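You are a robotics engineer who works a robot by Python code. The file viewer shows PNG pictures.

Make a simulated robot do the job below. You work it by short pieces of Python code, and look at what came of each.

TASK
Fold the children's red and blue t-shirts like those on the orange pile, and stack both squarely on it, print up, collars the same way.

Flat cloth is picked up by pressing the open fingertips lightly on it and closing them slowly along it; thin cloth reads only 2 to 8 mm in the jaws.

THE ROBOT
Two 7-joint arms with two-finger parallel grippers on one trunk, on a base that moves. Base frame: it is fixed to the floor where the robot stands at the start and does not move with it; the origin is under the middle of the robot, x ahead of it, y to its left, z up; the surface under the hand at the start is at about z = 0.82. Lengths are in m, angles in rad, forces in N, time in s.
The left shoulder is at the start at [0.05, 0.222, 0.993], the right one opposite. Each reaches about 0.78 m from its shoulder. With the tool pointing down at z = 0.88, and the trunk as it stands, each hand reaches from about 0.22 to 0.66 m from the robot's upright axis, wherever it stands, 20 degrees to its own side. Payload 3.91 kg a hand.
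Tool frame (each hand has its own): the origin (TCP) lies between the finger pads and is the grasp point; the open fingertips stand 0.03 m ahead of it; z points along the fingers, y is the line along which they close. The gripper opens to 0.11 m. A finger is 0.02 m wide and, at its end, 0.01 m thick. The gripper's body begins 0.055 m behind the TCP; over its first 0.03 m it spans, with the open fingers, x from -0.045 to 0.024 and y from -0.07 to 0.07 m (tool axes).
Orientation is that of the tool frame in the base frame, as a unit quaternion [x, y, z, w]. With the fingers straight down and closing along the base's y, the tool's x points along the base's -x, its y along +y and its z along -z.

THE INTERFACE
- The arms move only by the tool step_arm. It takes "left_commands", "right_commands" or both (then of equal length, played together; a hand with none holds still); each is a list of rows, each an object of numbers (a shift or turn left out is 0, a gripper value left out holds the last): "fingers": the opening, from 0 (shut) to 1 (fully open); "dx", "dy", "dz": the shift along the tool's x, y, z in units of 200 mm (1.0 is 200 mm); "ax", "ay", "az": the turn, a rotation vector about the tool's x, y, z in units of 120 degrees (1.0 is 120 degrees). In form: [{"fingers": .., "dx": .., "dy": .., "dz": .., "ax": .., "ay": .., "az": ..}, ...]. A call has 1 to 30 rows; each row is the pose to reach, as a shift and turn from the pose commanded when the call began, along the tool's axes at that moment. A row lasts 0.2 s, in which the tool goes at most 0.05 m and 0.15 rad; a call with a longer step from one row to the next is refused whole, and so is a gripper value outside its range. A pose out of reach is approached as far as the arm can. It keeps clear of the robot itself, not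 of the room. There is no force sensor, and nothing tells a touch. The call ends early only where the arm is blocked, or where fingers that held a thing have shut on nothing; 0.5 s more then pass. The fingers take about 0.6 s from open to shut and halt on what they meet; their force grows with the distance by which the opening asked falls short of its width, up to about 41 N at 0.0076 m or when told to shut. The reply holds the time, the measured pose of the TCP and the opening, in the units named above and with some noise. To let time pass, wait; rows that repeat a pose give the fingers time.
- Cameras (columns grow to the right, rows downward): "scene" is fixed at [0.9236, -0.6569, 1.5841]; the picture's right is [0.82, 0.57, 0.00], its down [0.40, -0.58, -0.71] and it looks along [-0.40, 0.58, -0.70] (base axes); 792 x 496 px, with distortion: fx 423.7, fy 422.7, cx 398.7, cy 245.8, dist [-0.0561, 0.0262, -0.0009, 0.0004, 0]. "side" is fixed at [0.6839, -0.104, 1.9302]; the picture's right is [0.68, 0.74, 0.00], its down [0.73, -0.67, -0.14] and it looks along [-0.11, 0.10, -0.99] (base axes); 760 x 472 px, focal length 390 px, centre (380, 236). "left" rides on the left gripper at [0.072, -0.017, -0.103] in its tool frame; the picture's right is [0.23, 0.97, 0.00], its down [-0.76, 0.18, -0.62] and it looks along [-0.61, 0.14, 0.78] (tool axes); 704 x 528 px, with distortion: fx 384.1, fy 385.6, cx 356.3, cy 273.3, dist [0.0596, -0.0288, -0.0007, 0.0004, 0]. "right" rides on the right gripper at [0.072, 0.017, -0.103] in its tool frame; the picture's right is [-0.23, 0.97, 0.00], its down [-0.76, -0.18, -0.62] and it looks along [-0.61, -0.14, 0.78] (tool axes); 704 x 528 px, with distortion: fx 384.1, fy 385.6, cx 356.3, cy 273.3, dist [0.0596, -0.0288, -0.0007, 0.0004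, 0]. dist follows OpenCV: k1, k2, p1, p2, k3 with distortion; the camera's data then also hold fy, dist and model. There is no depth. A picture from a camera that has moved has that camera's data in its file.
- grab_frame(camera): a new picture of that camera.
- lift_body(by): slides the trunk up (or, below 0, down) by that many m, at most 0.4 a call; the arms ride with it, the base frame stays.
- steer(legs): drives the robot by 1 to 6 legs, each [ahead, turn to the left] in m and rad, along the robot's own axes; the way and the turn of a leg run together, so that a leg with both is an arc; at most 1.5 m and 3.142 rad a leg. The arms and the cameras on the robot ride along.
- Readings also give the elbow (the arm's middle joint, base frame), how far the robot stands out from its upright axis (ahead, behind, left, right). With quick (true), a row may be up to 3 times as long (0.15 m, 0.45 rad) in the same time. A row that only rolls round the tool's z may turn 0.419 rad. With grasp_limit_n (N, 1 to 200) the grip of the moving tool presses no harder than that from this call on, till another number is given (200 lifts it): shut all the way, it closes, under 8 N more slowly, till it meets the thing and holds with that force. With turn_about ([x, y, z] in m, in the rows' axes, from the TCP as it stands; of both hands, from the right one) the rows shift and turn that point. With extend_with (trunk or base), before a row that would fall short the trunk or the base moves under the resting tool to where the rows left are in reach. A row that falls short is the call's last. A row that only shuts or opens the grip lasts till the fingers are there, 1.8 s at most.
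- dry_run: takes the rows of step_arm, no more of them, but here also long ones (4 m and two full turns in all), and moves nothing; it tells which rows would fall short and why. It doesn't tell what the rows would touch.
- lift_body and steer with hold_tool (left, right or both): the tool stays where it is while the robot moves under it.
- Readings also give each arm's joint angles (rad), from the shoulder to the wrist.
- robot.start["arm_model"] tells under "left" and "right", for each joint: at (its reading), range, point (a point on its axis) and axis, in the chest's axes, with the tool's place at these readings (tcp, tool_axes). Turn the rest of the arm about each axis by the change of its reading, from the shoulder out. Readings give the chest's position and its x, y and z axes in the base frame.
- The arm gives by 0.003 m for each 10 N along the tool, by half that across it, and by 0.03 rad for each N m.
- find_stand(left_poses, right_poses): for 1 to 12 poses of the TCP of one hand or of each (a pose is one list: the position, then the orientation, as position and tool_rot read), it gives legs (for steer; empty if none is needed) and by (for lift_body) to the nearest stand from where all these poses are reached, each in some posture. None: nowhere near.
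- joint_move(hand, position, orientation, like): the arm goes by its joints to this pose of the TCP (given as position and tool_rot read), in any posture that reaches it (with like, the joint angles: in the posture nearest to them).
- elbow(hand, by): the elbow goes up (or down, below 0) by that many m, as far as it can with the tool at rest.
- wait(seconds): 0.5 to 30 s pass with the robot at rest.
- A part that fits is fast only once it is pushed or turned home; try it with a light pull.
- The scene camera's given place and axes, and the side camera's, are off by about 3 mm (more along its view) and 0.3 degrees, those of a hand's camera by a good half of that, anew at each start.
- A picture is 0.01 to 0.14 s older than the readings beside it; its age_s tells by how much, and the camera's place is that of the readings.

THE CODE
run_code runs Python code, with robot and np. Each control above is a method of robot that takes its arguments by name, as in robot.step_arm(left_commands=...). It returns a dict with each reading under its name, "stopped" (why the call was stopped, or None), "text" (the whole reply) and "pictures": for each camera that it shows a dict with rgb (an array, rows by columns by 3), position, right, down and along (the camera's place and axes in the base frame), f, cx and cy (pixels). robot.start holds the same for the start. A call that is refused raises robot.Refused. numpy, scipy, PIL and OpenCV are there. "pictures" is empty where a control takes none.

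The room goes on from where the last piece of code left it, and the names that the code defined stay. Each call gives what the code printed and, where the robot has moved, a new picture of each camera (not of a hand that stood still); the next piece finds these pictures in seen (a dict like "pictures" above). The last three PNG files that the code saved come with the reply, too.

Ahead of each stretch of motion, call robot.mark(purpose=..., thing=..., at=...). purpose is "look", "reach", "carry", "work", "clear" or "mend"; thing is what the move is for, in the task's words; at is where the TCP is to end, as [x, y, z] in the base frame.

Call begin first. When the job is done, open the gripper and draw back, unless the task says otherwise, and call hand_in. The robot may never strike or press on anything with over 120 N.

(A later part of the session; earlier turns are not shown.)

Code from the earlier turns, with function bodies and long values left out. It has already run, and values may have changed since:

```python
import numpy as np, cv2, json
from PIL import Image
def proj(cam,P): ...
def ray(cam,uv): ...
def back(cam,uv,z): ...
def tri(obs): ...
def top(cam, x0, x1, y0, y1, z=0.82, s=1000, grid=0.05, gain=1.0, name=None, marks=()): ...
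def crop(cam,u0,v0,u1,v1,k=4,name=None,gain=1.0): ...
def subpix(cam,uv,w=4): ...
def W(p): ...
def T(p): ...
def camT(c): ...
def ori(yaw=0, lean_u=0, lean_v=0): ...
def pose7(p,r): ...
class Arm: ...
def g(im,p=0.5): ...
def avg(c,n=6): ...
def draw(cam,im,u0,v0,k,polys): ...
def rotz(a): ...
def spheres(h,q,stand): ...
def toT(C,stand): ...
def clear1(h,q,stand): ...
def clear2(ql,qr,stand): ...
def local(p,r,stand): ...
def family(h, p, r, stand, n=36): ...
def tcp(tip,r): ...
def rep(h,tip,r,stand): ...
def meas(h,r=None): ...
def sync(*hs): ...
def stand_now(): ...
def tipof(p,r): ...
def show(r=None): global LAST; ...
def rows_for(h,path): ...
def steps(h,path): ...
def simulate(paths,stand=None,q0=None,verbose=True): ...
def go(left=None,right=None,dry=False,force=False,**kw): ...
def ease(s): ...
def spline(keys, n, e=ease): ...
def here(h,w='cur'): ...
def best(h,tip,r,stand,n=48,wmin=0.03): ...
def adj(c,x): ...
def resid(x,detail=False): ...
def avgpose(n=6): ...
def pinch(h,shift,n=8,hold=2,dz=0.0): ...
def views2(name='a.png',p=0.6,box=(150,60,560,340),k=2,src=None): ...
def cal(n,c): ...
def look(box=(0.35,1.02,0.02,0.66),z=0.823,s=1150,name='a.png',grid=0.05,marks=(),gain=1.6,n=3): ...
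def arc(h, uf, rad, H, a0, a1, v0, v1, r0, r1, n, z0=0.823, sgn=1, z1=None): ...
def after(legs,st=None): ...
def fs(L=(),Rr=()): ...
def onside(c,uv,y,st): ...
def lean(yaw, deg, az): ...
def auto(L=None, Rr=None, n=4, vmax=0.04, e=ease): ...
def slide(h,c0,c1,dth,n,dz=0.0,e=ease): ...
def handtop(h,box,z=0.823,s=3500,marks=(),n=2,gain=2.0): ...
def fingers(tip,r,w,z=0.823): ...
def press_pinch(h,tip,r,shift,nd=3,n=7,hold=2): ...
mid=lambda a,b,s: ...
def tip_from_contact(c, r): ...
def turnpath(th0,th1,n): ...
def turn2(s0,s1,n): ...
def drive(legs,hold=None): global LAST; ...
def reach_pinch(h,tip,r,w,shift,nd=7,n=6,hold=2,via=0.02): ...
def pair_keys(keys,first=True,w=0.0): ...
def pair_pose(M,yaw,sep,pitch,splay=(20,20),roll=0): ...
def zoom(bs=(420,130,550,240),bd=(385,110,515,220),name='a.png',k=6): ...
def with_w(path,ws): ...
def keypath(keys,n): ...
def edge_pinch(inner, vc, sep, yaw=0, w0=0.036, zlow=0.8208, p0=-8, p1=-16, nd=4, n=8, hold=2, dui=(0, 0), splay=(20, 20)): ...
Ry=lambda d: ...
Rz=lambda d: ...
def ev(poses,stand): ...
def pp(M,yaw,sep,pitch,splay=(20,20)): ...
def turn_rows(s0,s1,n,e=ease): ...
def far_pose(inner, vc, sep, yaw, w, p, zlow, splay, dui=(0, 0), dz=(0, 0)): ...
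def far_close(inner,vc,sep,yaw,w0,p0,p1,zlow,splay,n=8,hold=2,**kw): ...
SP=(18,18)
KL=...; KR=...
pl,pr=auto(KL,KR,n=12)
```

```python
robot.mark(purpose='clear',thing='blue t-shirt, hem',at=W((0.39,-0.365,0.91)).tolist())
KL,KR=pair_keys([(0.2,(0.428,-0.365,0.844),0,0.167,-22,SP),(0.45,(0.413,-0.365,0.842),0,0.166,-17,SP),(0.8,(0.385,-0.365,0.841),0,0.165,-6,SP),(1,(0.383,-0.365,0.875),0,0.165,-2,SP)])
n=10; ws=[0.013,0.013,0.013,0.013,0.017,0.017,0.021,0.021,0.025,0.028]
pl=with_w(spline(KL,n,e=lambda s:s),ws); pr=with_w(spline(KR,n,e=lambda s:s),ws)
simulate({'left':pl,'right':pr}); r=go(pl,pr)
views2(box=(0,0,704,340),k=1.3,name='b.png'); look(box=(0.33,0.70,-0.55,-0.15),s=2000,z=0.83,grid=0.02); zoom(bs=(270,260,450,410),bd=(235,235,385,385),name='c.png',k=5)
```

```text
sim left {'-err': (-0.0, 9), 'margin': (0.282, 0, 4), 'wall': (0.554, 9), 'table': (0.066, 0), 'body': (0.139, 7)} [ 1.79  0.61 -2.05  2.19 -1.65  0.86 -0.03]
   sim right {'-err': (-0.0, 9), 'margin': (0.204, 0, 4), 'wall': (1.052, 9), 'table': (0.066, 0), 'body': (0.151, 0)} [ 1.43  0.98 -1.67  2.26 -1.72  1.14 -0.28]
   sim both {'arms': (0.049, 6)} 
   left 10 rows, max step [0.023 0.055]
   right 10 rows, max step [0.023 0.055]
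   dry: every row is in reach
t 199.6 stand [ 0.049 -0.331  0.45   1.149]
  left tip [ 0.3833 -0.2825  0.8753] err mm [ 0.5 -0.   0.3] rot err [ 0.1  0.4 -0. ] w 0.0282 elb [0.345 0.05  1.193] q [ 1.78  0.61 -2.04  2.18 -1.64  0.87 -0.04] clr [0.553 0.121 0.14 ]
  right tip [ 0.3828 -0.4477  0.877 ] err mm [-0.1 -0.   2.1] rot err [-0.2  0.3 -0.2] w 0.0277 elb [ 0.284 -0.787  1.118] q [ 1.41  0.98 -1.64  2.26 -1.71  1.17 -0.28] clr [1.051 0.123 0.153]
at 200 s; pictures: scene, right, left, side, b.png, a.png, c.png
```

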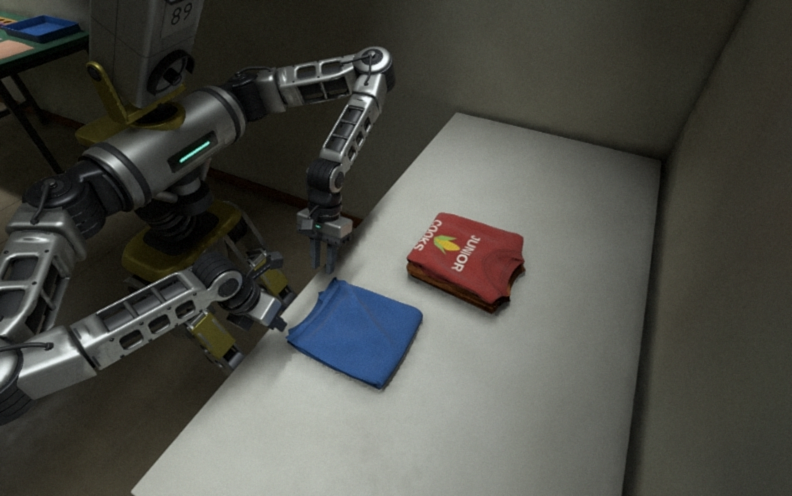

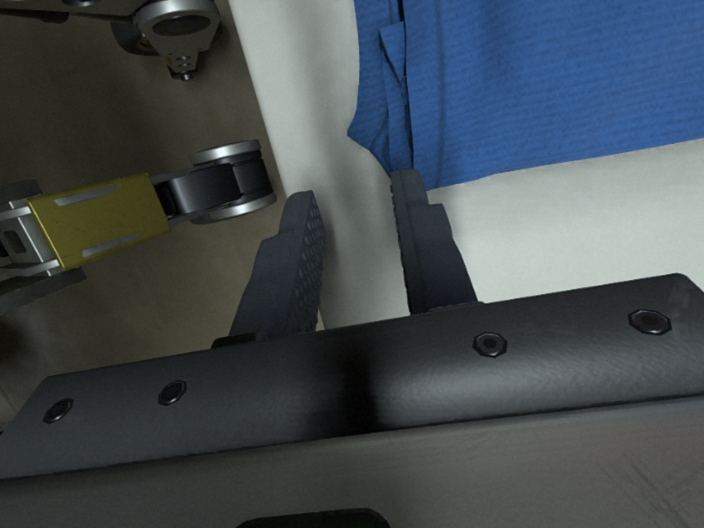

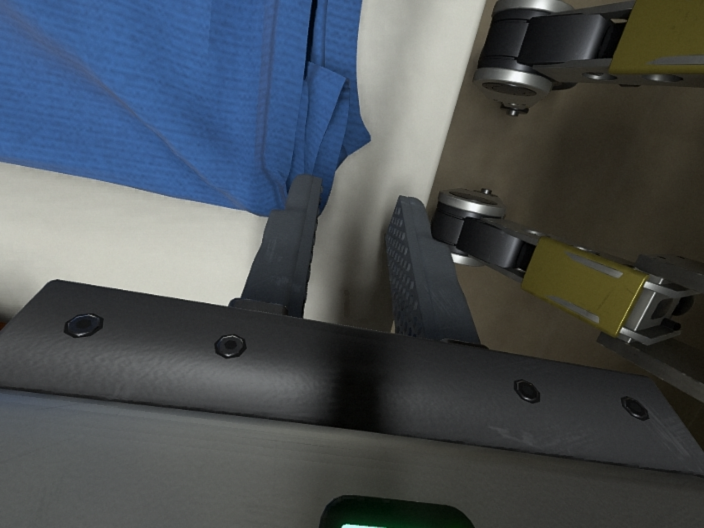

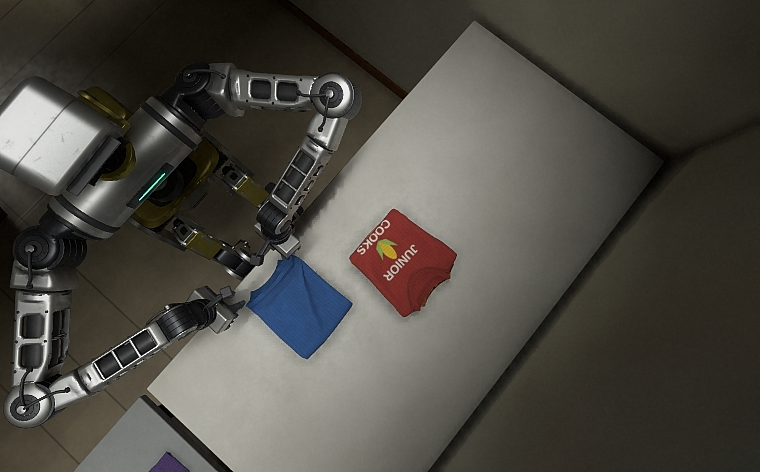

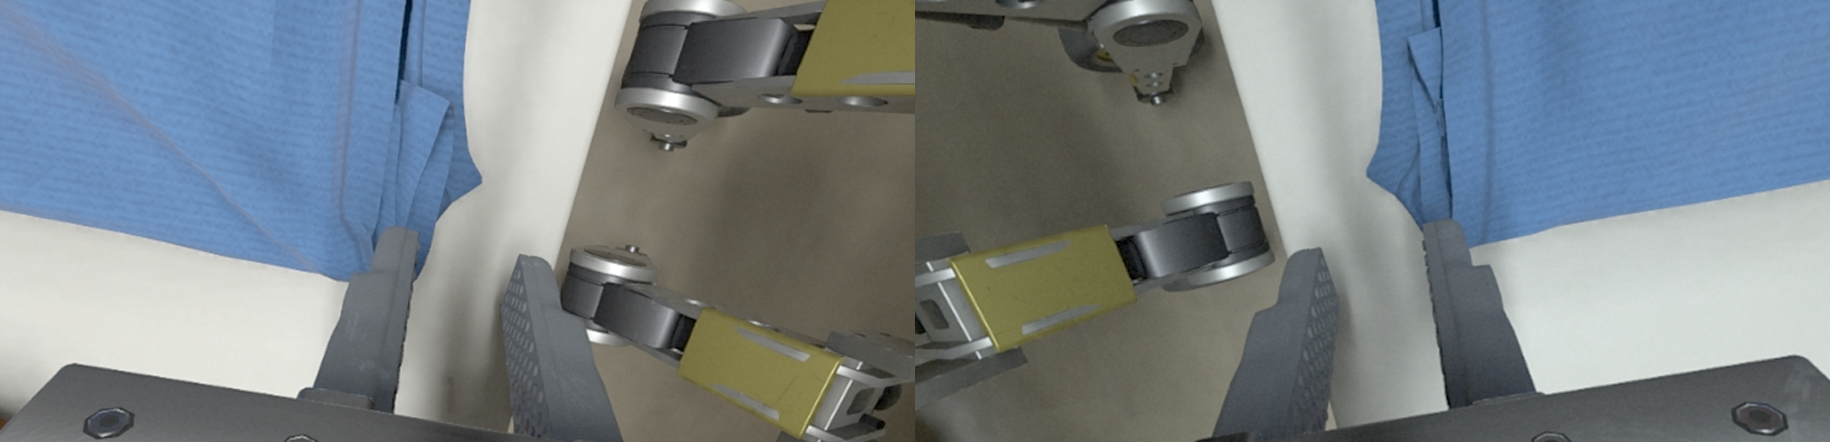

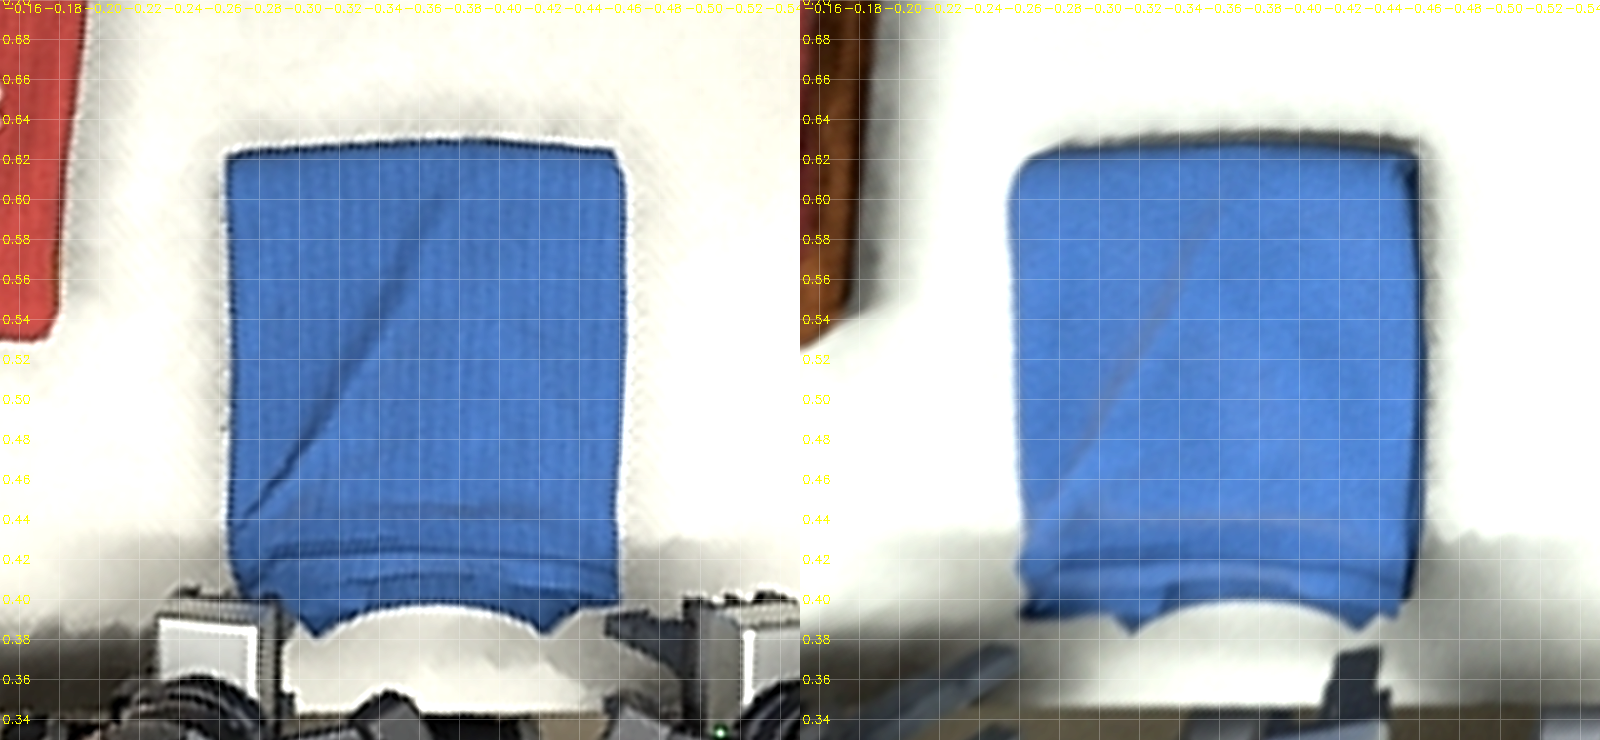

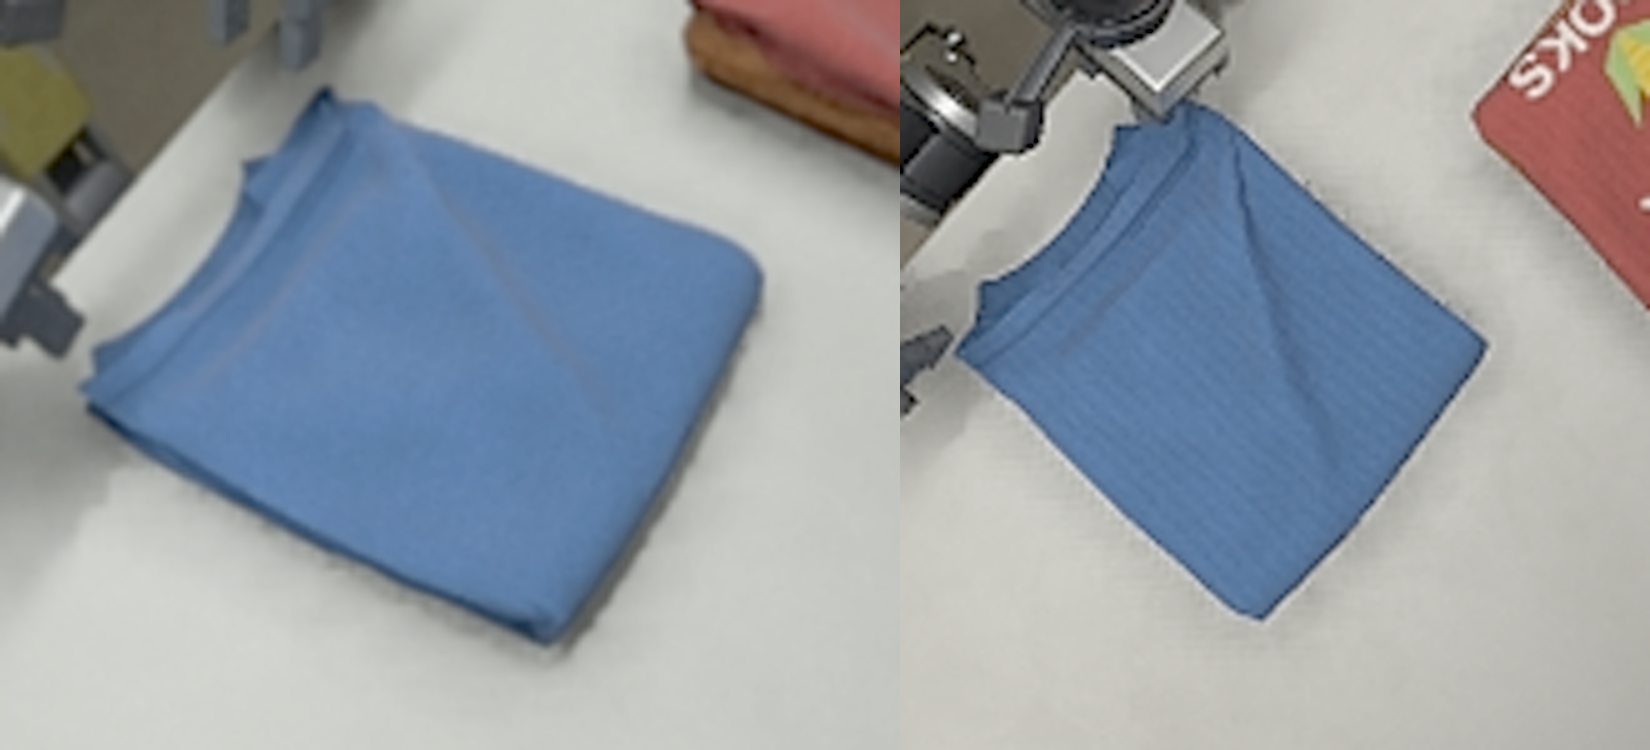

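```python
robot.mark(purpose='reach',thing='folded blue t-shirt, fold edge',at=W((0.615,-0.363,0.857)).tolist())
r=drive([(0.135,6.5)])
FP=dict(inner=0.594,vc=-0.363,sep=0.146,yaw=0.0,zlow=0.8208,splay=(19,20))
P=far_pose(w=0.038,p=8,**FP); print(P['left'][0],P['right'][0])
hl=here('left'); hr=here('right')
pl,pr=auto([hl,(0.75,P['left'][0]+[-0.018,0,0.046],mid(hl[2],P['left'][1],0.85),0.038),(1,P['left'][0]+[0,0,0.034],P['left'][1],0.038)],
           [hr,(0.75,P['right'][0]+[-0.018,0,0.046],mid(hr[2],P['right'][1],0.85),0.038),(1,P['right'][0]+[0,0,0.034],P['right'][1],0.038)],n=6)
q,wst=simulate({'left':pl,'right':pr}); assert wst[('both','arms')][0]>0.02
r=go(pl,pr)
Image.fromarray(np.hstack([handtop('left',(0.54,0.68,-0.36,-0.22),z=0.831,s=5000,gain=1.3,marks=fingers(*P['left'],0.038)),handtop('right',(0.54,0.68,-0.51,-0.37),z=0.831,s=5000,gain=1.8,marks=fingers(*P['right'],0.038))])).save('b.png')
zoom(bs=(300,230,480,410),bd=(255,225,435,405),name='c.png',k=5)
```

```text
t 201.2 stand [ 0.182 -0.322  7.093  1.149]
  left tip [ 0.5086 -0.2345  0.8758] err mm [0. 0. 0.] rot err [ 0.1  0.4 -0. ] w 0.0282 elb [0.432 0.092 1.194] q [ 1.78  0.62 -2.04  2.18 -1.64  0.87 -0.04] clr [0.512 0.122 0.14 ]
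  right tip [ 0.5271 -0.3989  0.8769] err mm [0. 0. 0.] rot err [-0.3  0.4 -0.2] w 0.0277 elb [ 0.467 -0.747  1.118] q [ 1.41  0.97 -1.64  2.26 -1.71  1.17 -0.28] clr [1.003 0.123 0.153]
[ 0.61281509 -0.29        0.82725666] [ 0.61281509 -0.436       0.82742118]
   sim left {'-err': (-0.0, 5), 'margin': (0.431, 0, 4), 'wall': (0.527, 0), 'table': (0.101, 5), 'body': (0.123, 5)} [ 1.6   0.29 -1.88  1.47 -1.19  1.07 -0.64]
   sim right {'-err': (-0.0, 5), 'margin': (0.298, 0, 4), 'wall': (1.014, 0), 'table': (0.1, 5), 'body': (0.152, 5)} [ 1.39  0.95 -1.61  1.81 -1.4   1.2  -0.62]
   sim both {'arms': (0.037, 3)} 
   left 6 rows, max step [0.03  0.048]
   right 6 rows, max step [0.022 0.049]
   dry: every row is in reach
t 203.8 stand [ 0.182 -0.322  7.098  1.149]
  left tip [ 0.6116 -0.291   0.8615] err mm [-1.1 -0.9  0.2] rot err [-0.1  0.3 -0.1] w 0.0381 elb [0.484 0.009 1.146] q [ 1.58  0.3  -1.86  1.47 -1.2   1.09 -0.63] clr [0.595 0.101 0.124]
  right tip [ 0.6118 -0.4361  0.8609] err mm [-0.9 -0.1 -0.5] rot err [-0.1  0.2 -0. ] w 0.0377 elb [ 0.473 -0.741  1.11 ] q [ 1.37  0.95 -1.59  1.82 -1.41  1.22 -0.62] clr [1.046 0.1   0.152]
at 204 s; pictures: scene, right, left, side, b.png, c.png
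```

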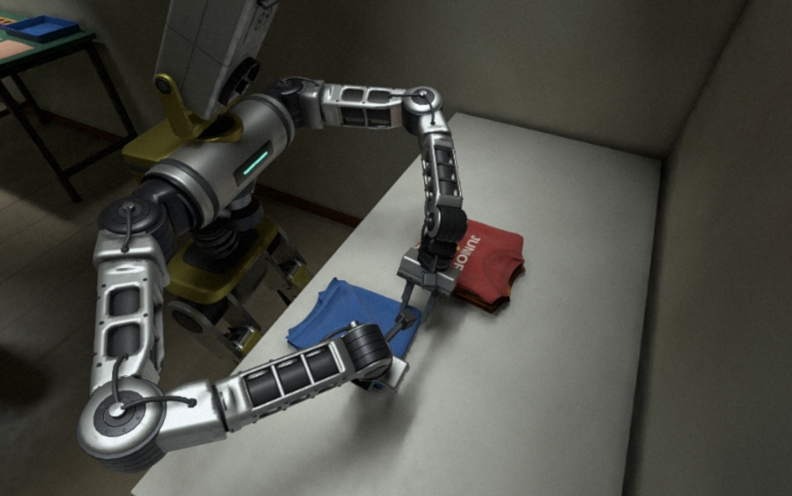

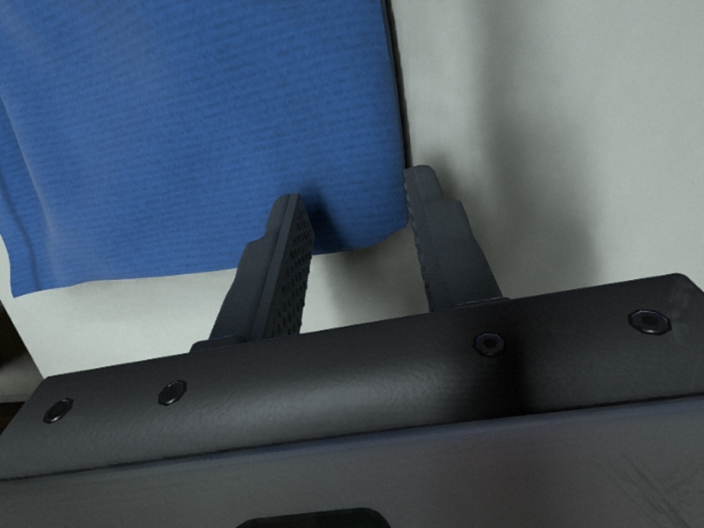

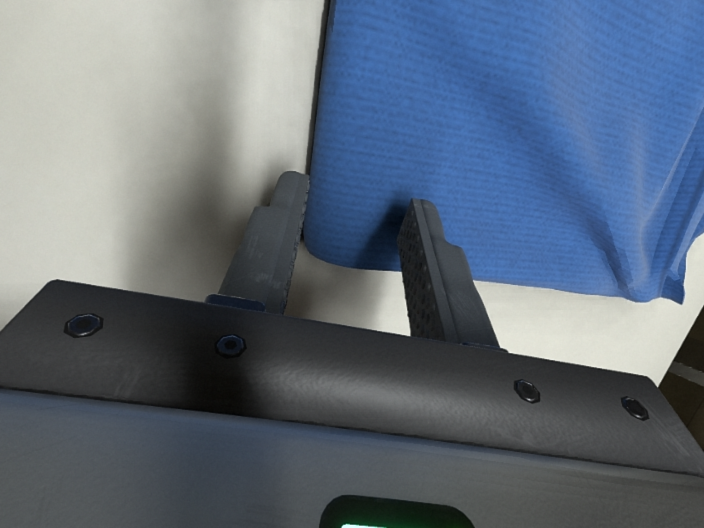

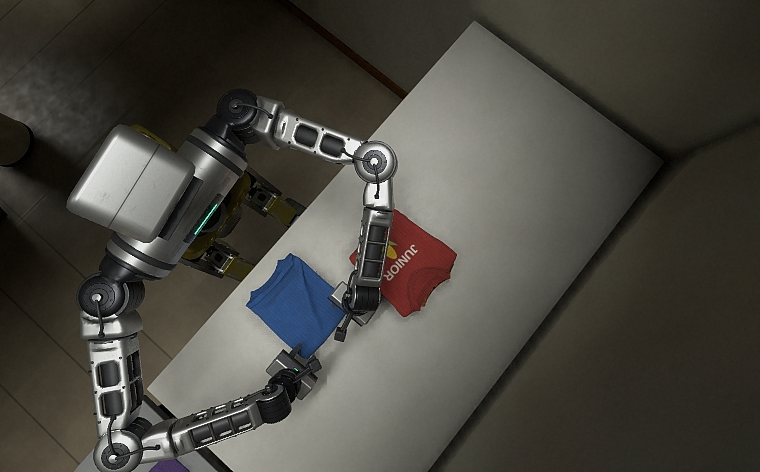

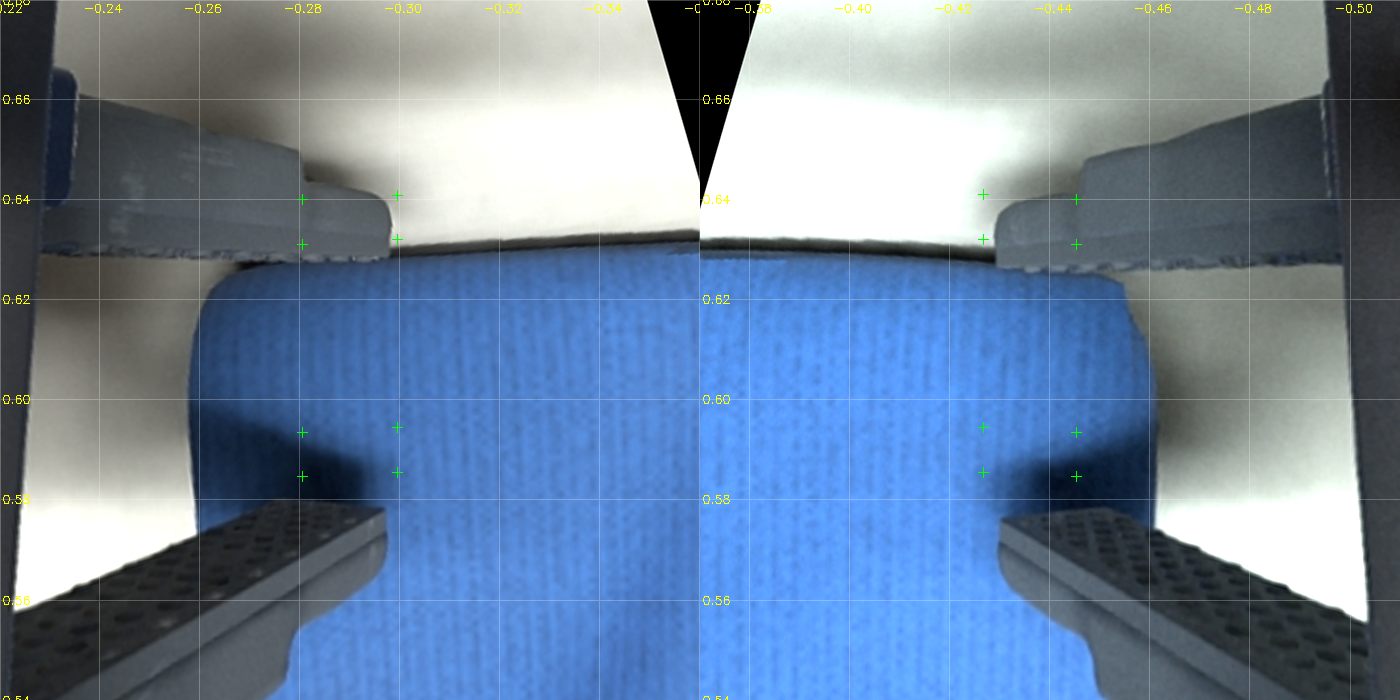

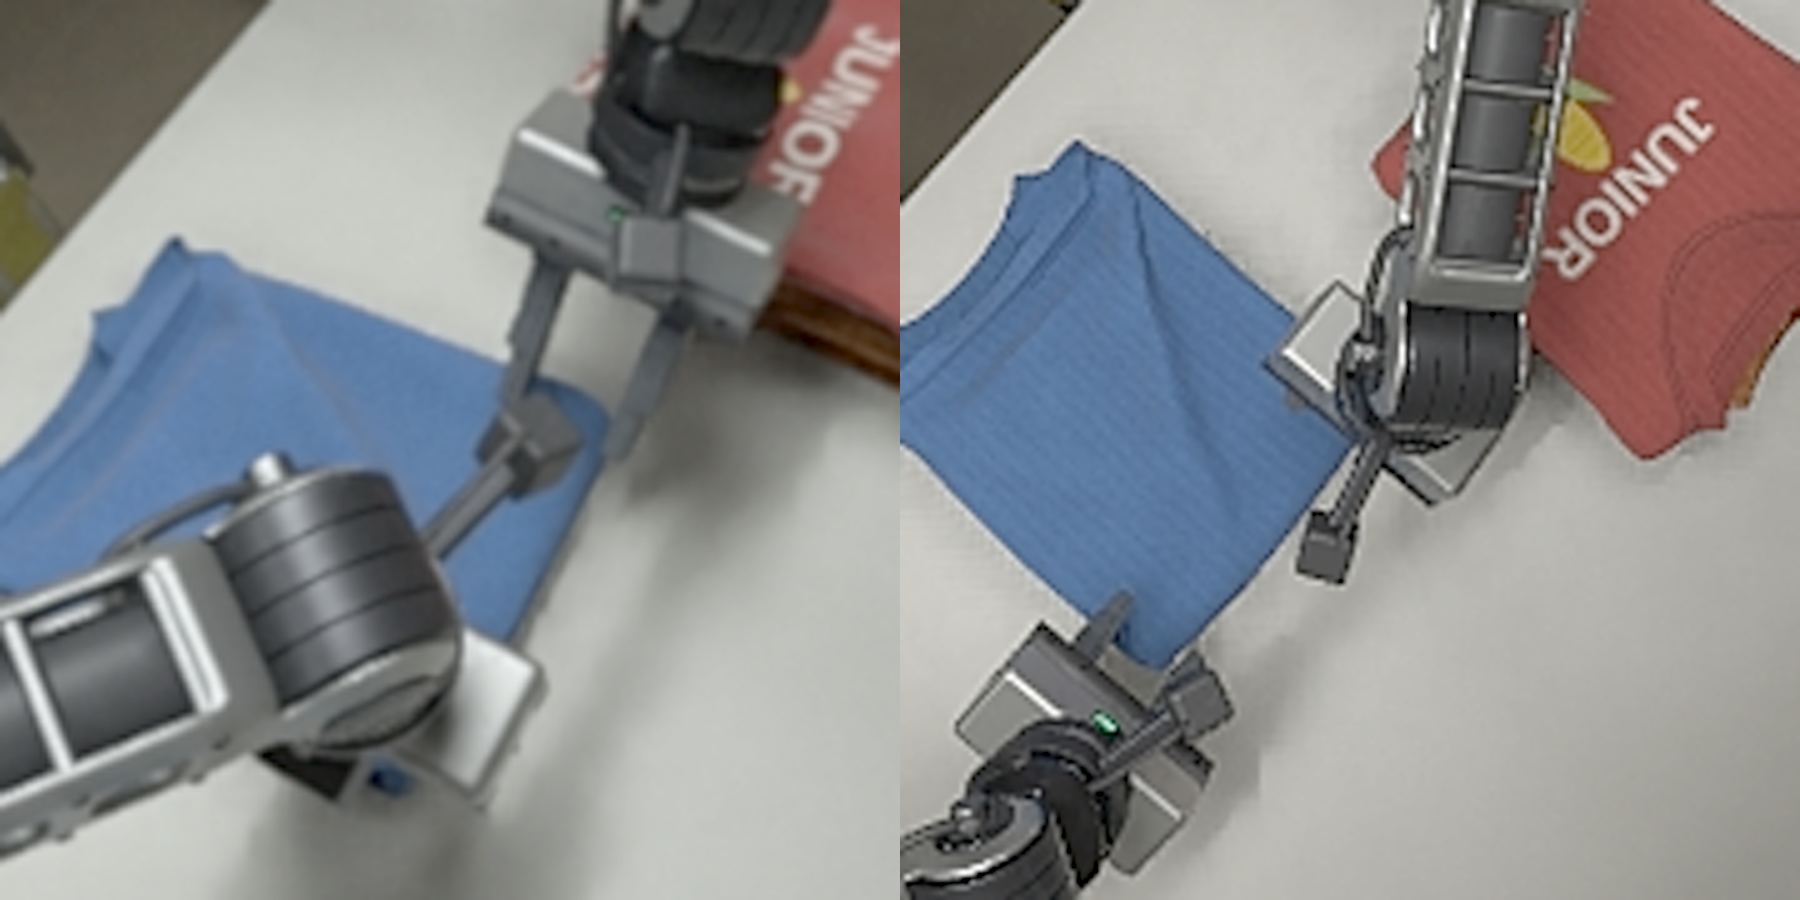

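```python
FP=dict(inner=0.5965,vc=-0.362,sep=0.146,yaw=0.0,zlow=0.8208,splay=(19,20),dz=(0,0.0005))
P=far_pose(w=0.038,p=8,**FP)
cl_,cr_=far_close(w0=0.038,p0=8,p1=16,**FP)
pl=spline([here('left'),(1,*P['left'],0.038)],4); pr=spline([here('right'),(1,*P['right'],0.038)],4)
r=go(pl+[pl[-1]]+cl_,pr+[pr[-1]]+cr_); views2(name='b.png'); zoom(bs=(300,230,480,410),bd=(235,225,415,405),name='c.png',k=5)
```

```text
left 15 rows, max step [0.01  0.023]
   right 15 rows, max step [0.01  0.023]
   dry: every row is in reach
t 212.3 stand [ 0.182 -0.321  7.098  1.149]
  left tip [ 0.6004 -0.2905  0.83  ] err mm [-0.3 -1.3  3.5] rot err [-0.3  0.2  0.3] w 0.0068 elb [ 0.487 -0.003  1.118] q [ 1.48  0.25 -1.85  1.33 -1.13  1.16 -0.71] clr [0.607 0.06  0.121]
  right tip [ 0.5995 -0.4345  0.8292] err mm [-1.1  0.5  2. ] rot err [-0.   0.4 -0.1] w 0.0082 elb [ 0.481 -0.727  1.093] q [ 1.3   0.88 -1.6   1.69 -1.32  1.25 -0.68] clr [1.044 0.058 0.15 ]
at 213 s; pictures: scene, right, left, side, b.png, c.png
```

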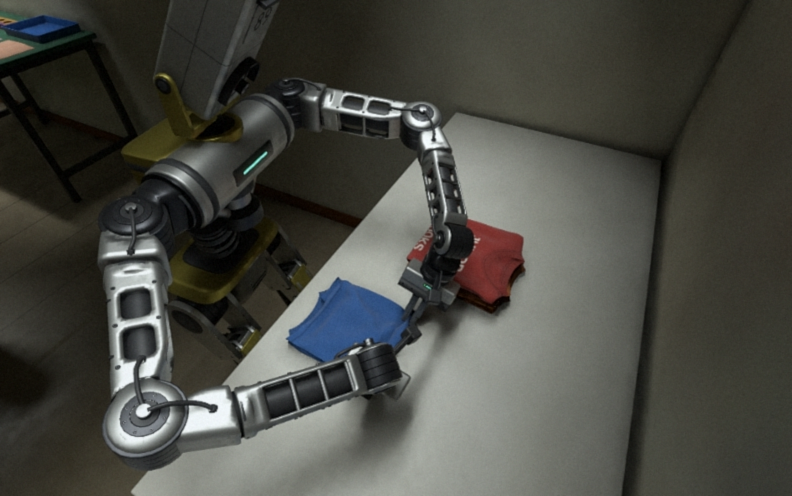

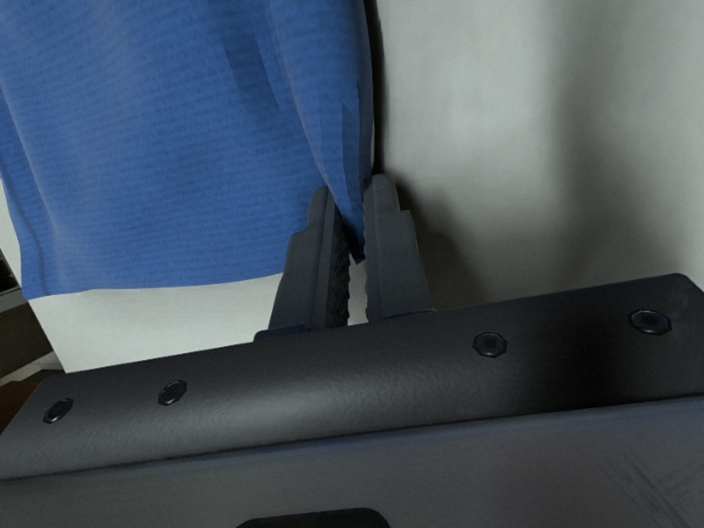

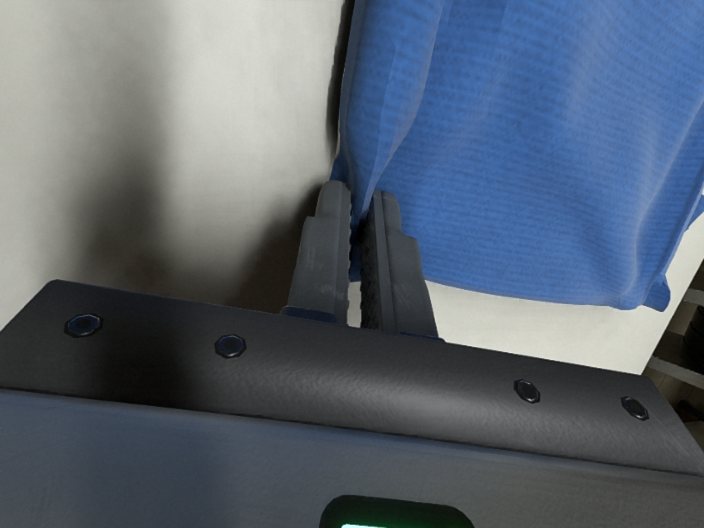

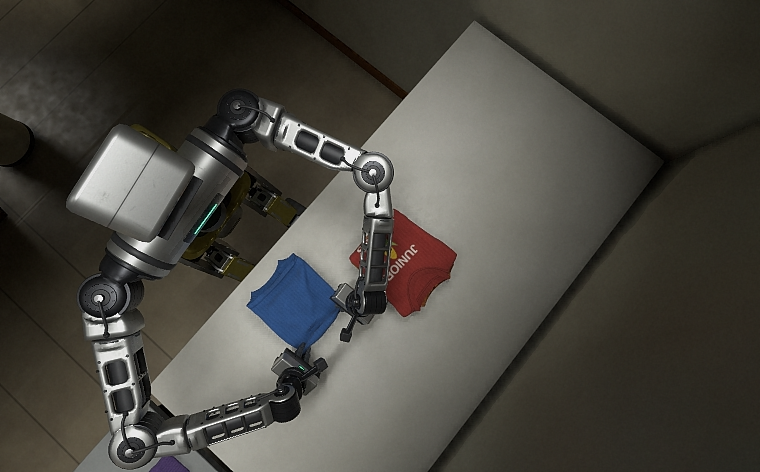

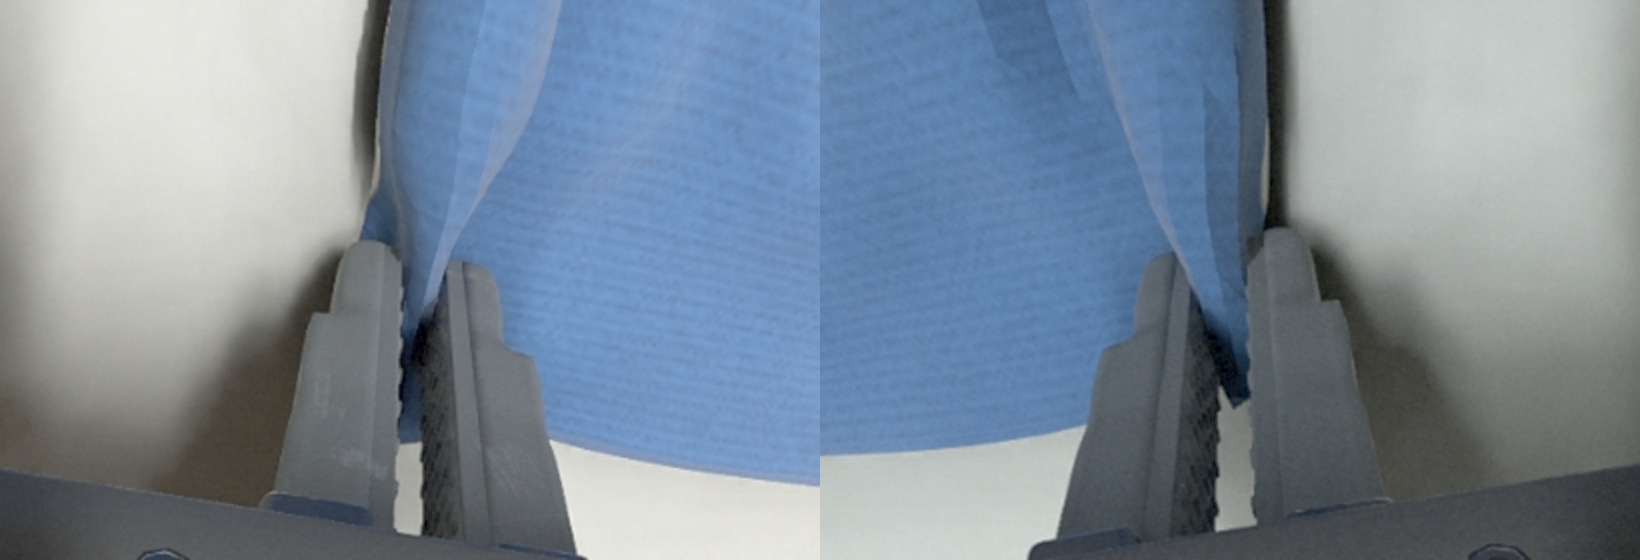

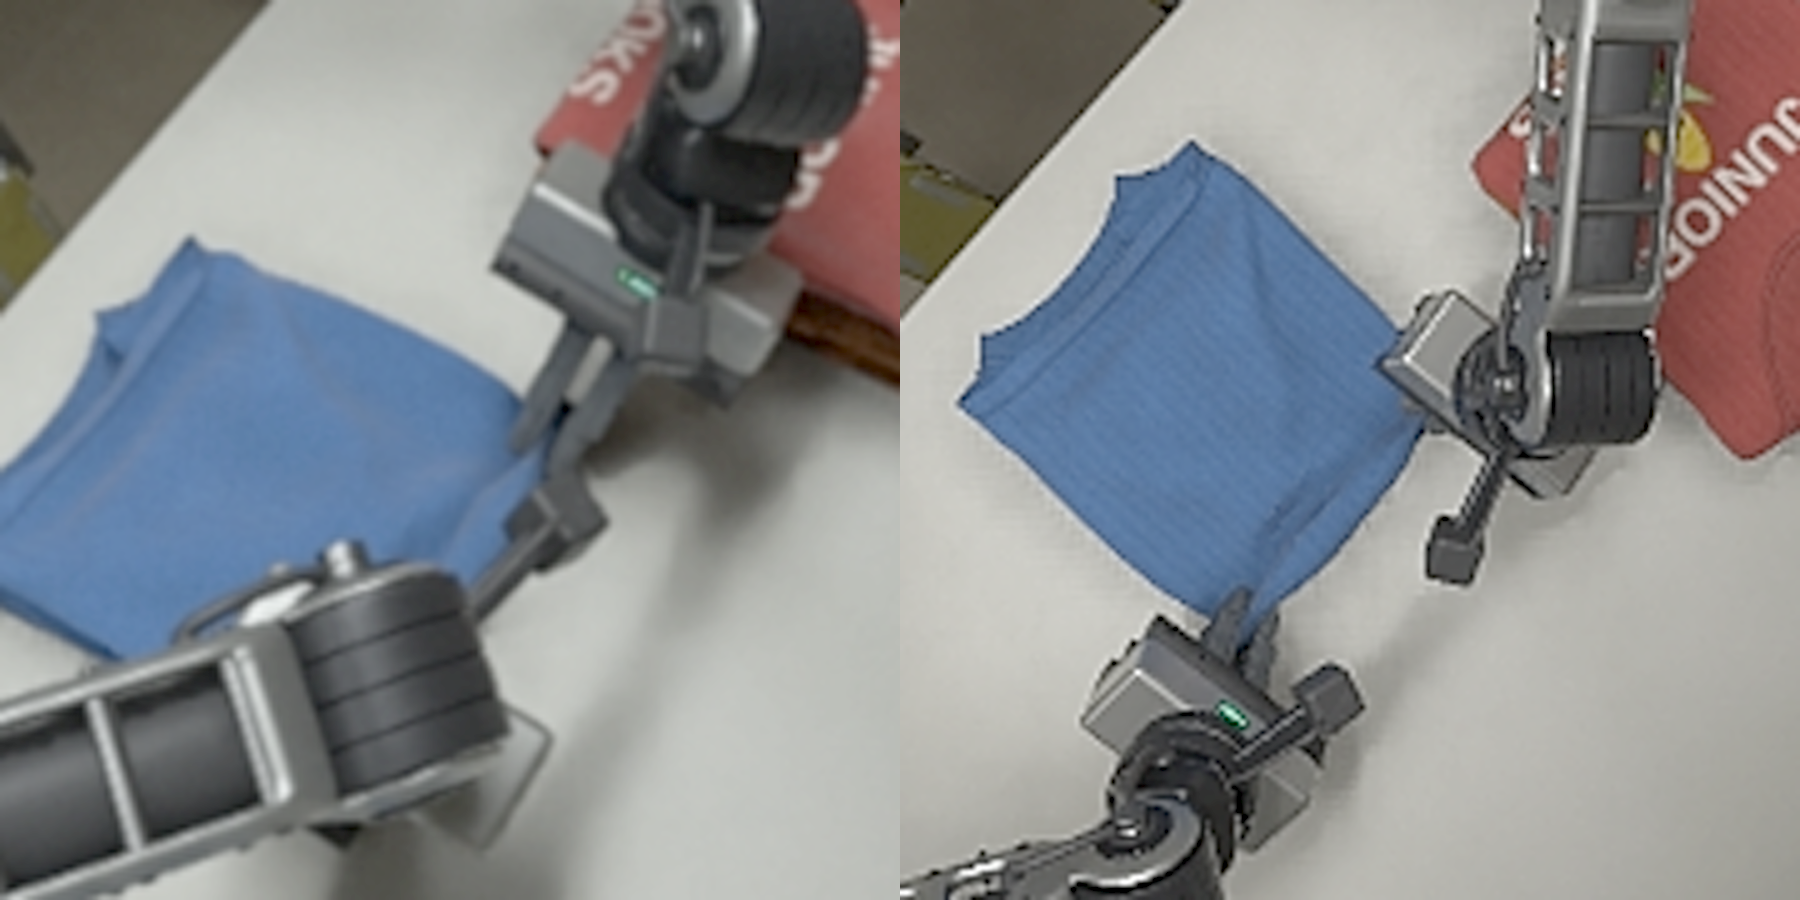

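```python
a=cal('side',avg('side',5)); b=cal('scene',avg('scene',6))
ims=[]
for z in (0.875,0.885,0.895):
    A_=top(a,0.50,0.80,-0.22,0.05,z=z,s=2000,grid=0,gain=1.5); B_=top(b,0.50,0.80,-0.22,0.05,z=z,s=2000,grid=0,gain=1.5)
    ims.append(cv2.addWeighted(A_,.5,B_,.5,0))
Image.fromarray(np.hstack(ims)).save('a.png')
SP=(19,20)
up=[(0.12,(0.599,-0.362,0.89),0,0.148,16,SP),(0.32,(0.592,-0.362,1.0),0,0.149,6,SP),(0.5,(0.608,-0.352,1.10),0,0.149,-3,SP),(0.64,(0.655,-0.295,1.14),0,0.149,-10,SP),(0.93,(0.733,-0.115,1.14),-1,0.149,-18,SP),(1,(0.739,-0.083,1.135),-1,0.149,-18,SP)]
KL,KR=pair_keys(up); pl,pr=auto(KL,KR,n=22,vmax=0.042); go(pl,pr,dry=True)
q,_=simulate({'left':pl,'right':pr},verbose=False)
KL2,KR2=pair_keys([(0,)+up[-1][1:],(0.12,(0.735,-0.083,1.10),-1,0.149,-20,SP),(0.3,(0.697,-0.083,1.055),-1,0.149,-24,SP),(0.5,(0.643,-0.083,1.02),-1,0.149,-26,SP),(0.72,(0.597,-0.083,0.97),-1,0.149,-27,SP),(1,(0.56,-0.083,0.905),-1,0.149,-26,SP)],first=False)
simulate({'left':spline(KL2,16),'right':spline(KR2,16)},q0=q);
```

```text
left 22 rows, max step [0.038 0.05 ]
   right 22 rows, max step [0.038 0.05 ]
   dry: every row is in reach
   sim left {'-err': (-0.0, 21), 'margin': (0.481, 21, 6), 'wall': (0.5, 21), 'table': (0.07, 0), 'body': (0.122, 0)} [ 1.95  0.68 -1.61  1.01 -1.16  1.53 -1.38]
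   sim right {'-err': (-0.0, 21), 'margin': (0.36, 21, 2), 'wall': (0.766, 21), 'table': (0.07, 0), 'body': (0.104, 21)} [ 1.9  -0.04 -1.44  0.9  -1.5   1.41 -0.51]
   sim both {'arms': (0.039, 0)} 
   sim left {'-err': (-0.0, 15), 'margin': (0.374, 15, 4), 'wall': (0.401, 13), 'table': (0.122, 15), 'body': (0.144, 0)} [ 1.62  1.45 -1.83  2.14 -1.61  0.84 -1.12]
   sim right {'-err': (-0.0, 15), 'margin': (0.38, 0, 2), 'wall': (0.766, 15), 'table': (0.121, 15), 'body': (0.105, 0)} [ 1.64  0.06 -1.82  1.9  -2.17  1.2   0.51]
   sim both {'arms': (0.041, 0)}
at 213 s; pictures: scene, side, a.png
```

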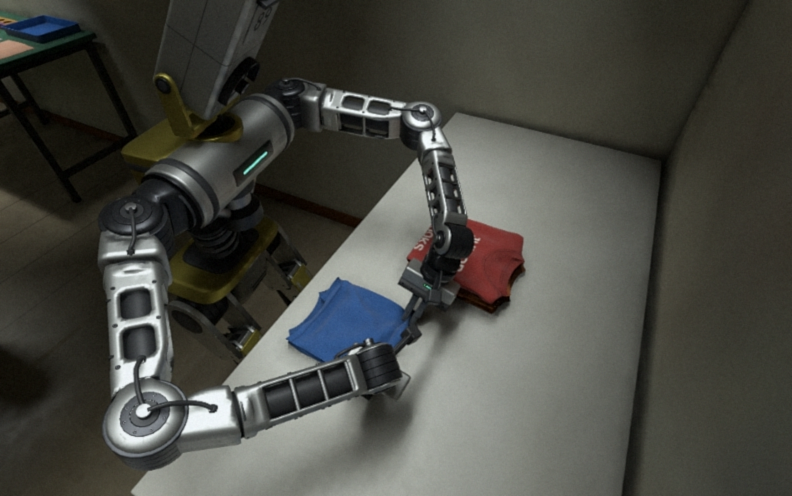

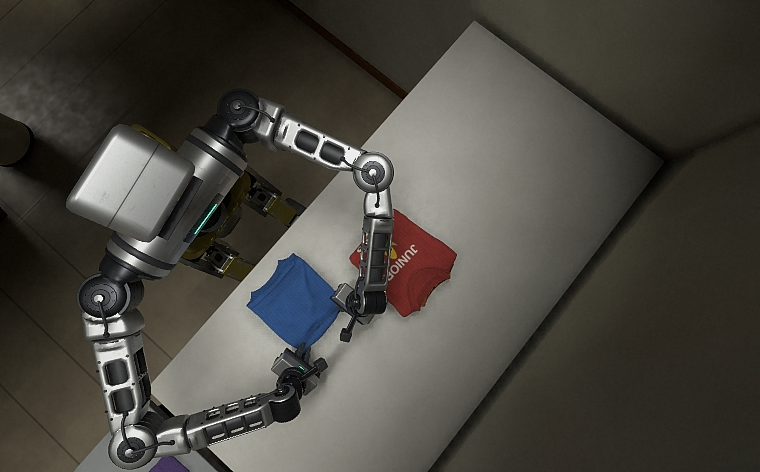

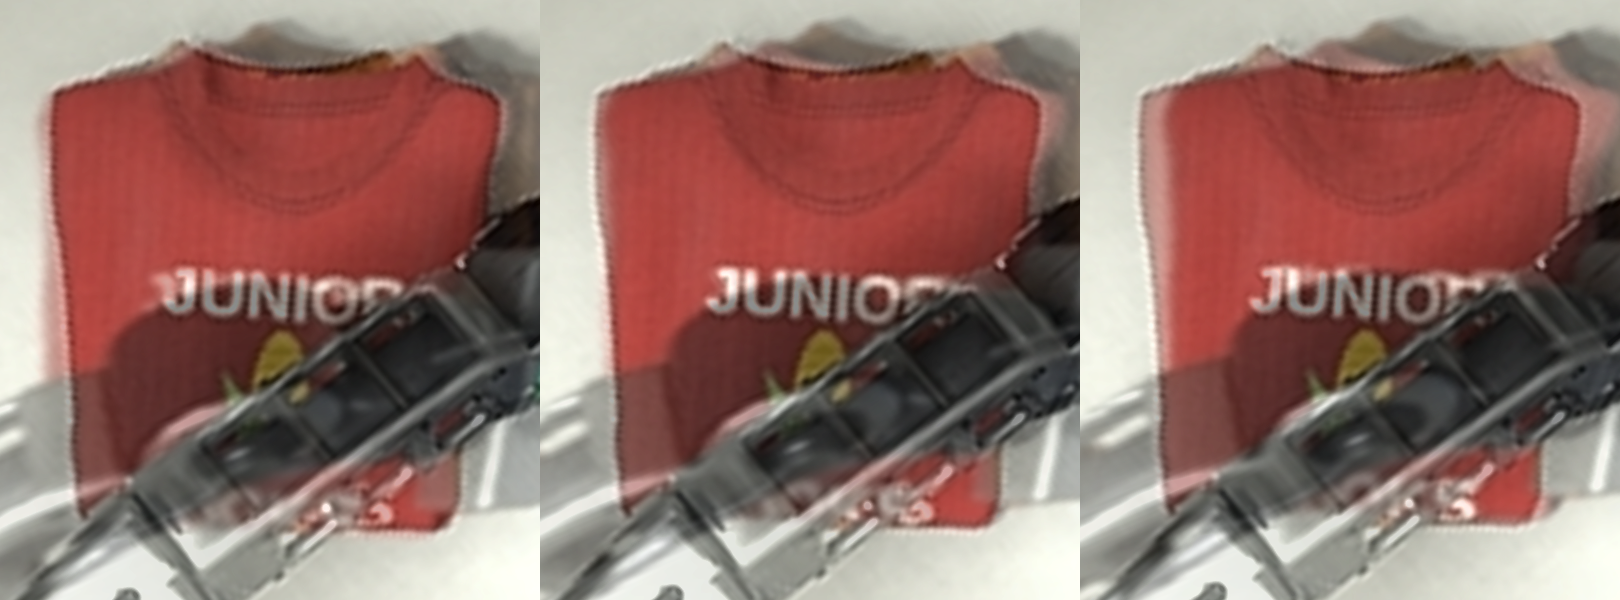

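```python
robot.mark(purpose='carry',thing='folded blue t-shirt, onto the red one on the pile',at=W((0.548,-0.083,0.93)).tolist())
up=[(0.12,(0.599,-0.362,0.89),0,0.148,16,SP),(0.32,(0.592,-0.362,1.0),0,0.149,6,SP),(0.5,(0.608,-0.352,1.10),0,0.149,-3,SP),(0.64,(0.655,-0.295,1.135),0,0.149,-10,SP),(0.93,(0.733,-0.115,1.132),-1,0.149,-18,SP),(1,(0.739,-0.083,1.123),-1,0.149,-18,SP)]
KL,KR=pair_keys(up); pl,pr=auto(KL,KR,n=22,vmax=0.042); r=go(pl,pr)
views2(box=(0,0,704,340),k=1.3,name='b.png'); zoom(bs=(440,110,620,330),bd=(370,190,550,410),name='a.png',k=5)
```

```text
left 22 rows, max step [0.037 0.05 ]
   right 22 rows, max step [0.037 0.05 ]
   dry: every row is in reach
t 217.5 stand [ 0.182 -0.321  7.098  1.148]
  left tip [ 0.7405 -0.0085  1.1223] err mm [ 0.4 -0.  -0.6] rot err [0.1 0.5 0.2] w 0.0065 elb [0.408 0.107 1.232] q [ 1.93  0.69 -1.61  1.03 -1.17  1.51 -1.38] clr [0.497 0.317 0.143]
  right tip [ 0.7379 -0.1563  1.1205] err mm [ 0.4  1.5 -2.3] rot err [-0.4  0.7 -0.3] w 0.0077 elb [ 0.535 -0.469  1.239] q [ 1.88 -0.04 -1.45  0.91 -1.51  1.4  -0.49] clr [0.764 0.302 0.104]
at 218 s; pictures: scene, right, left, side, b.png, a.png
```

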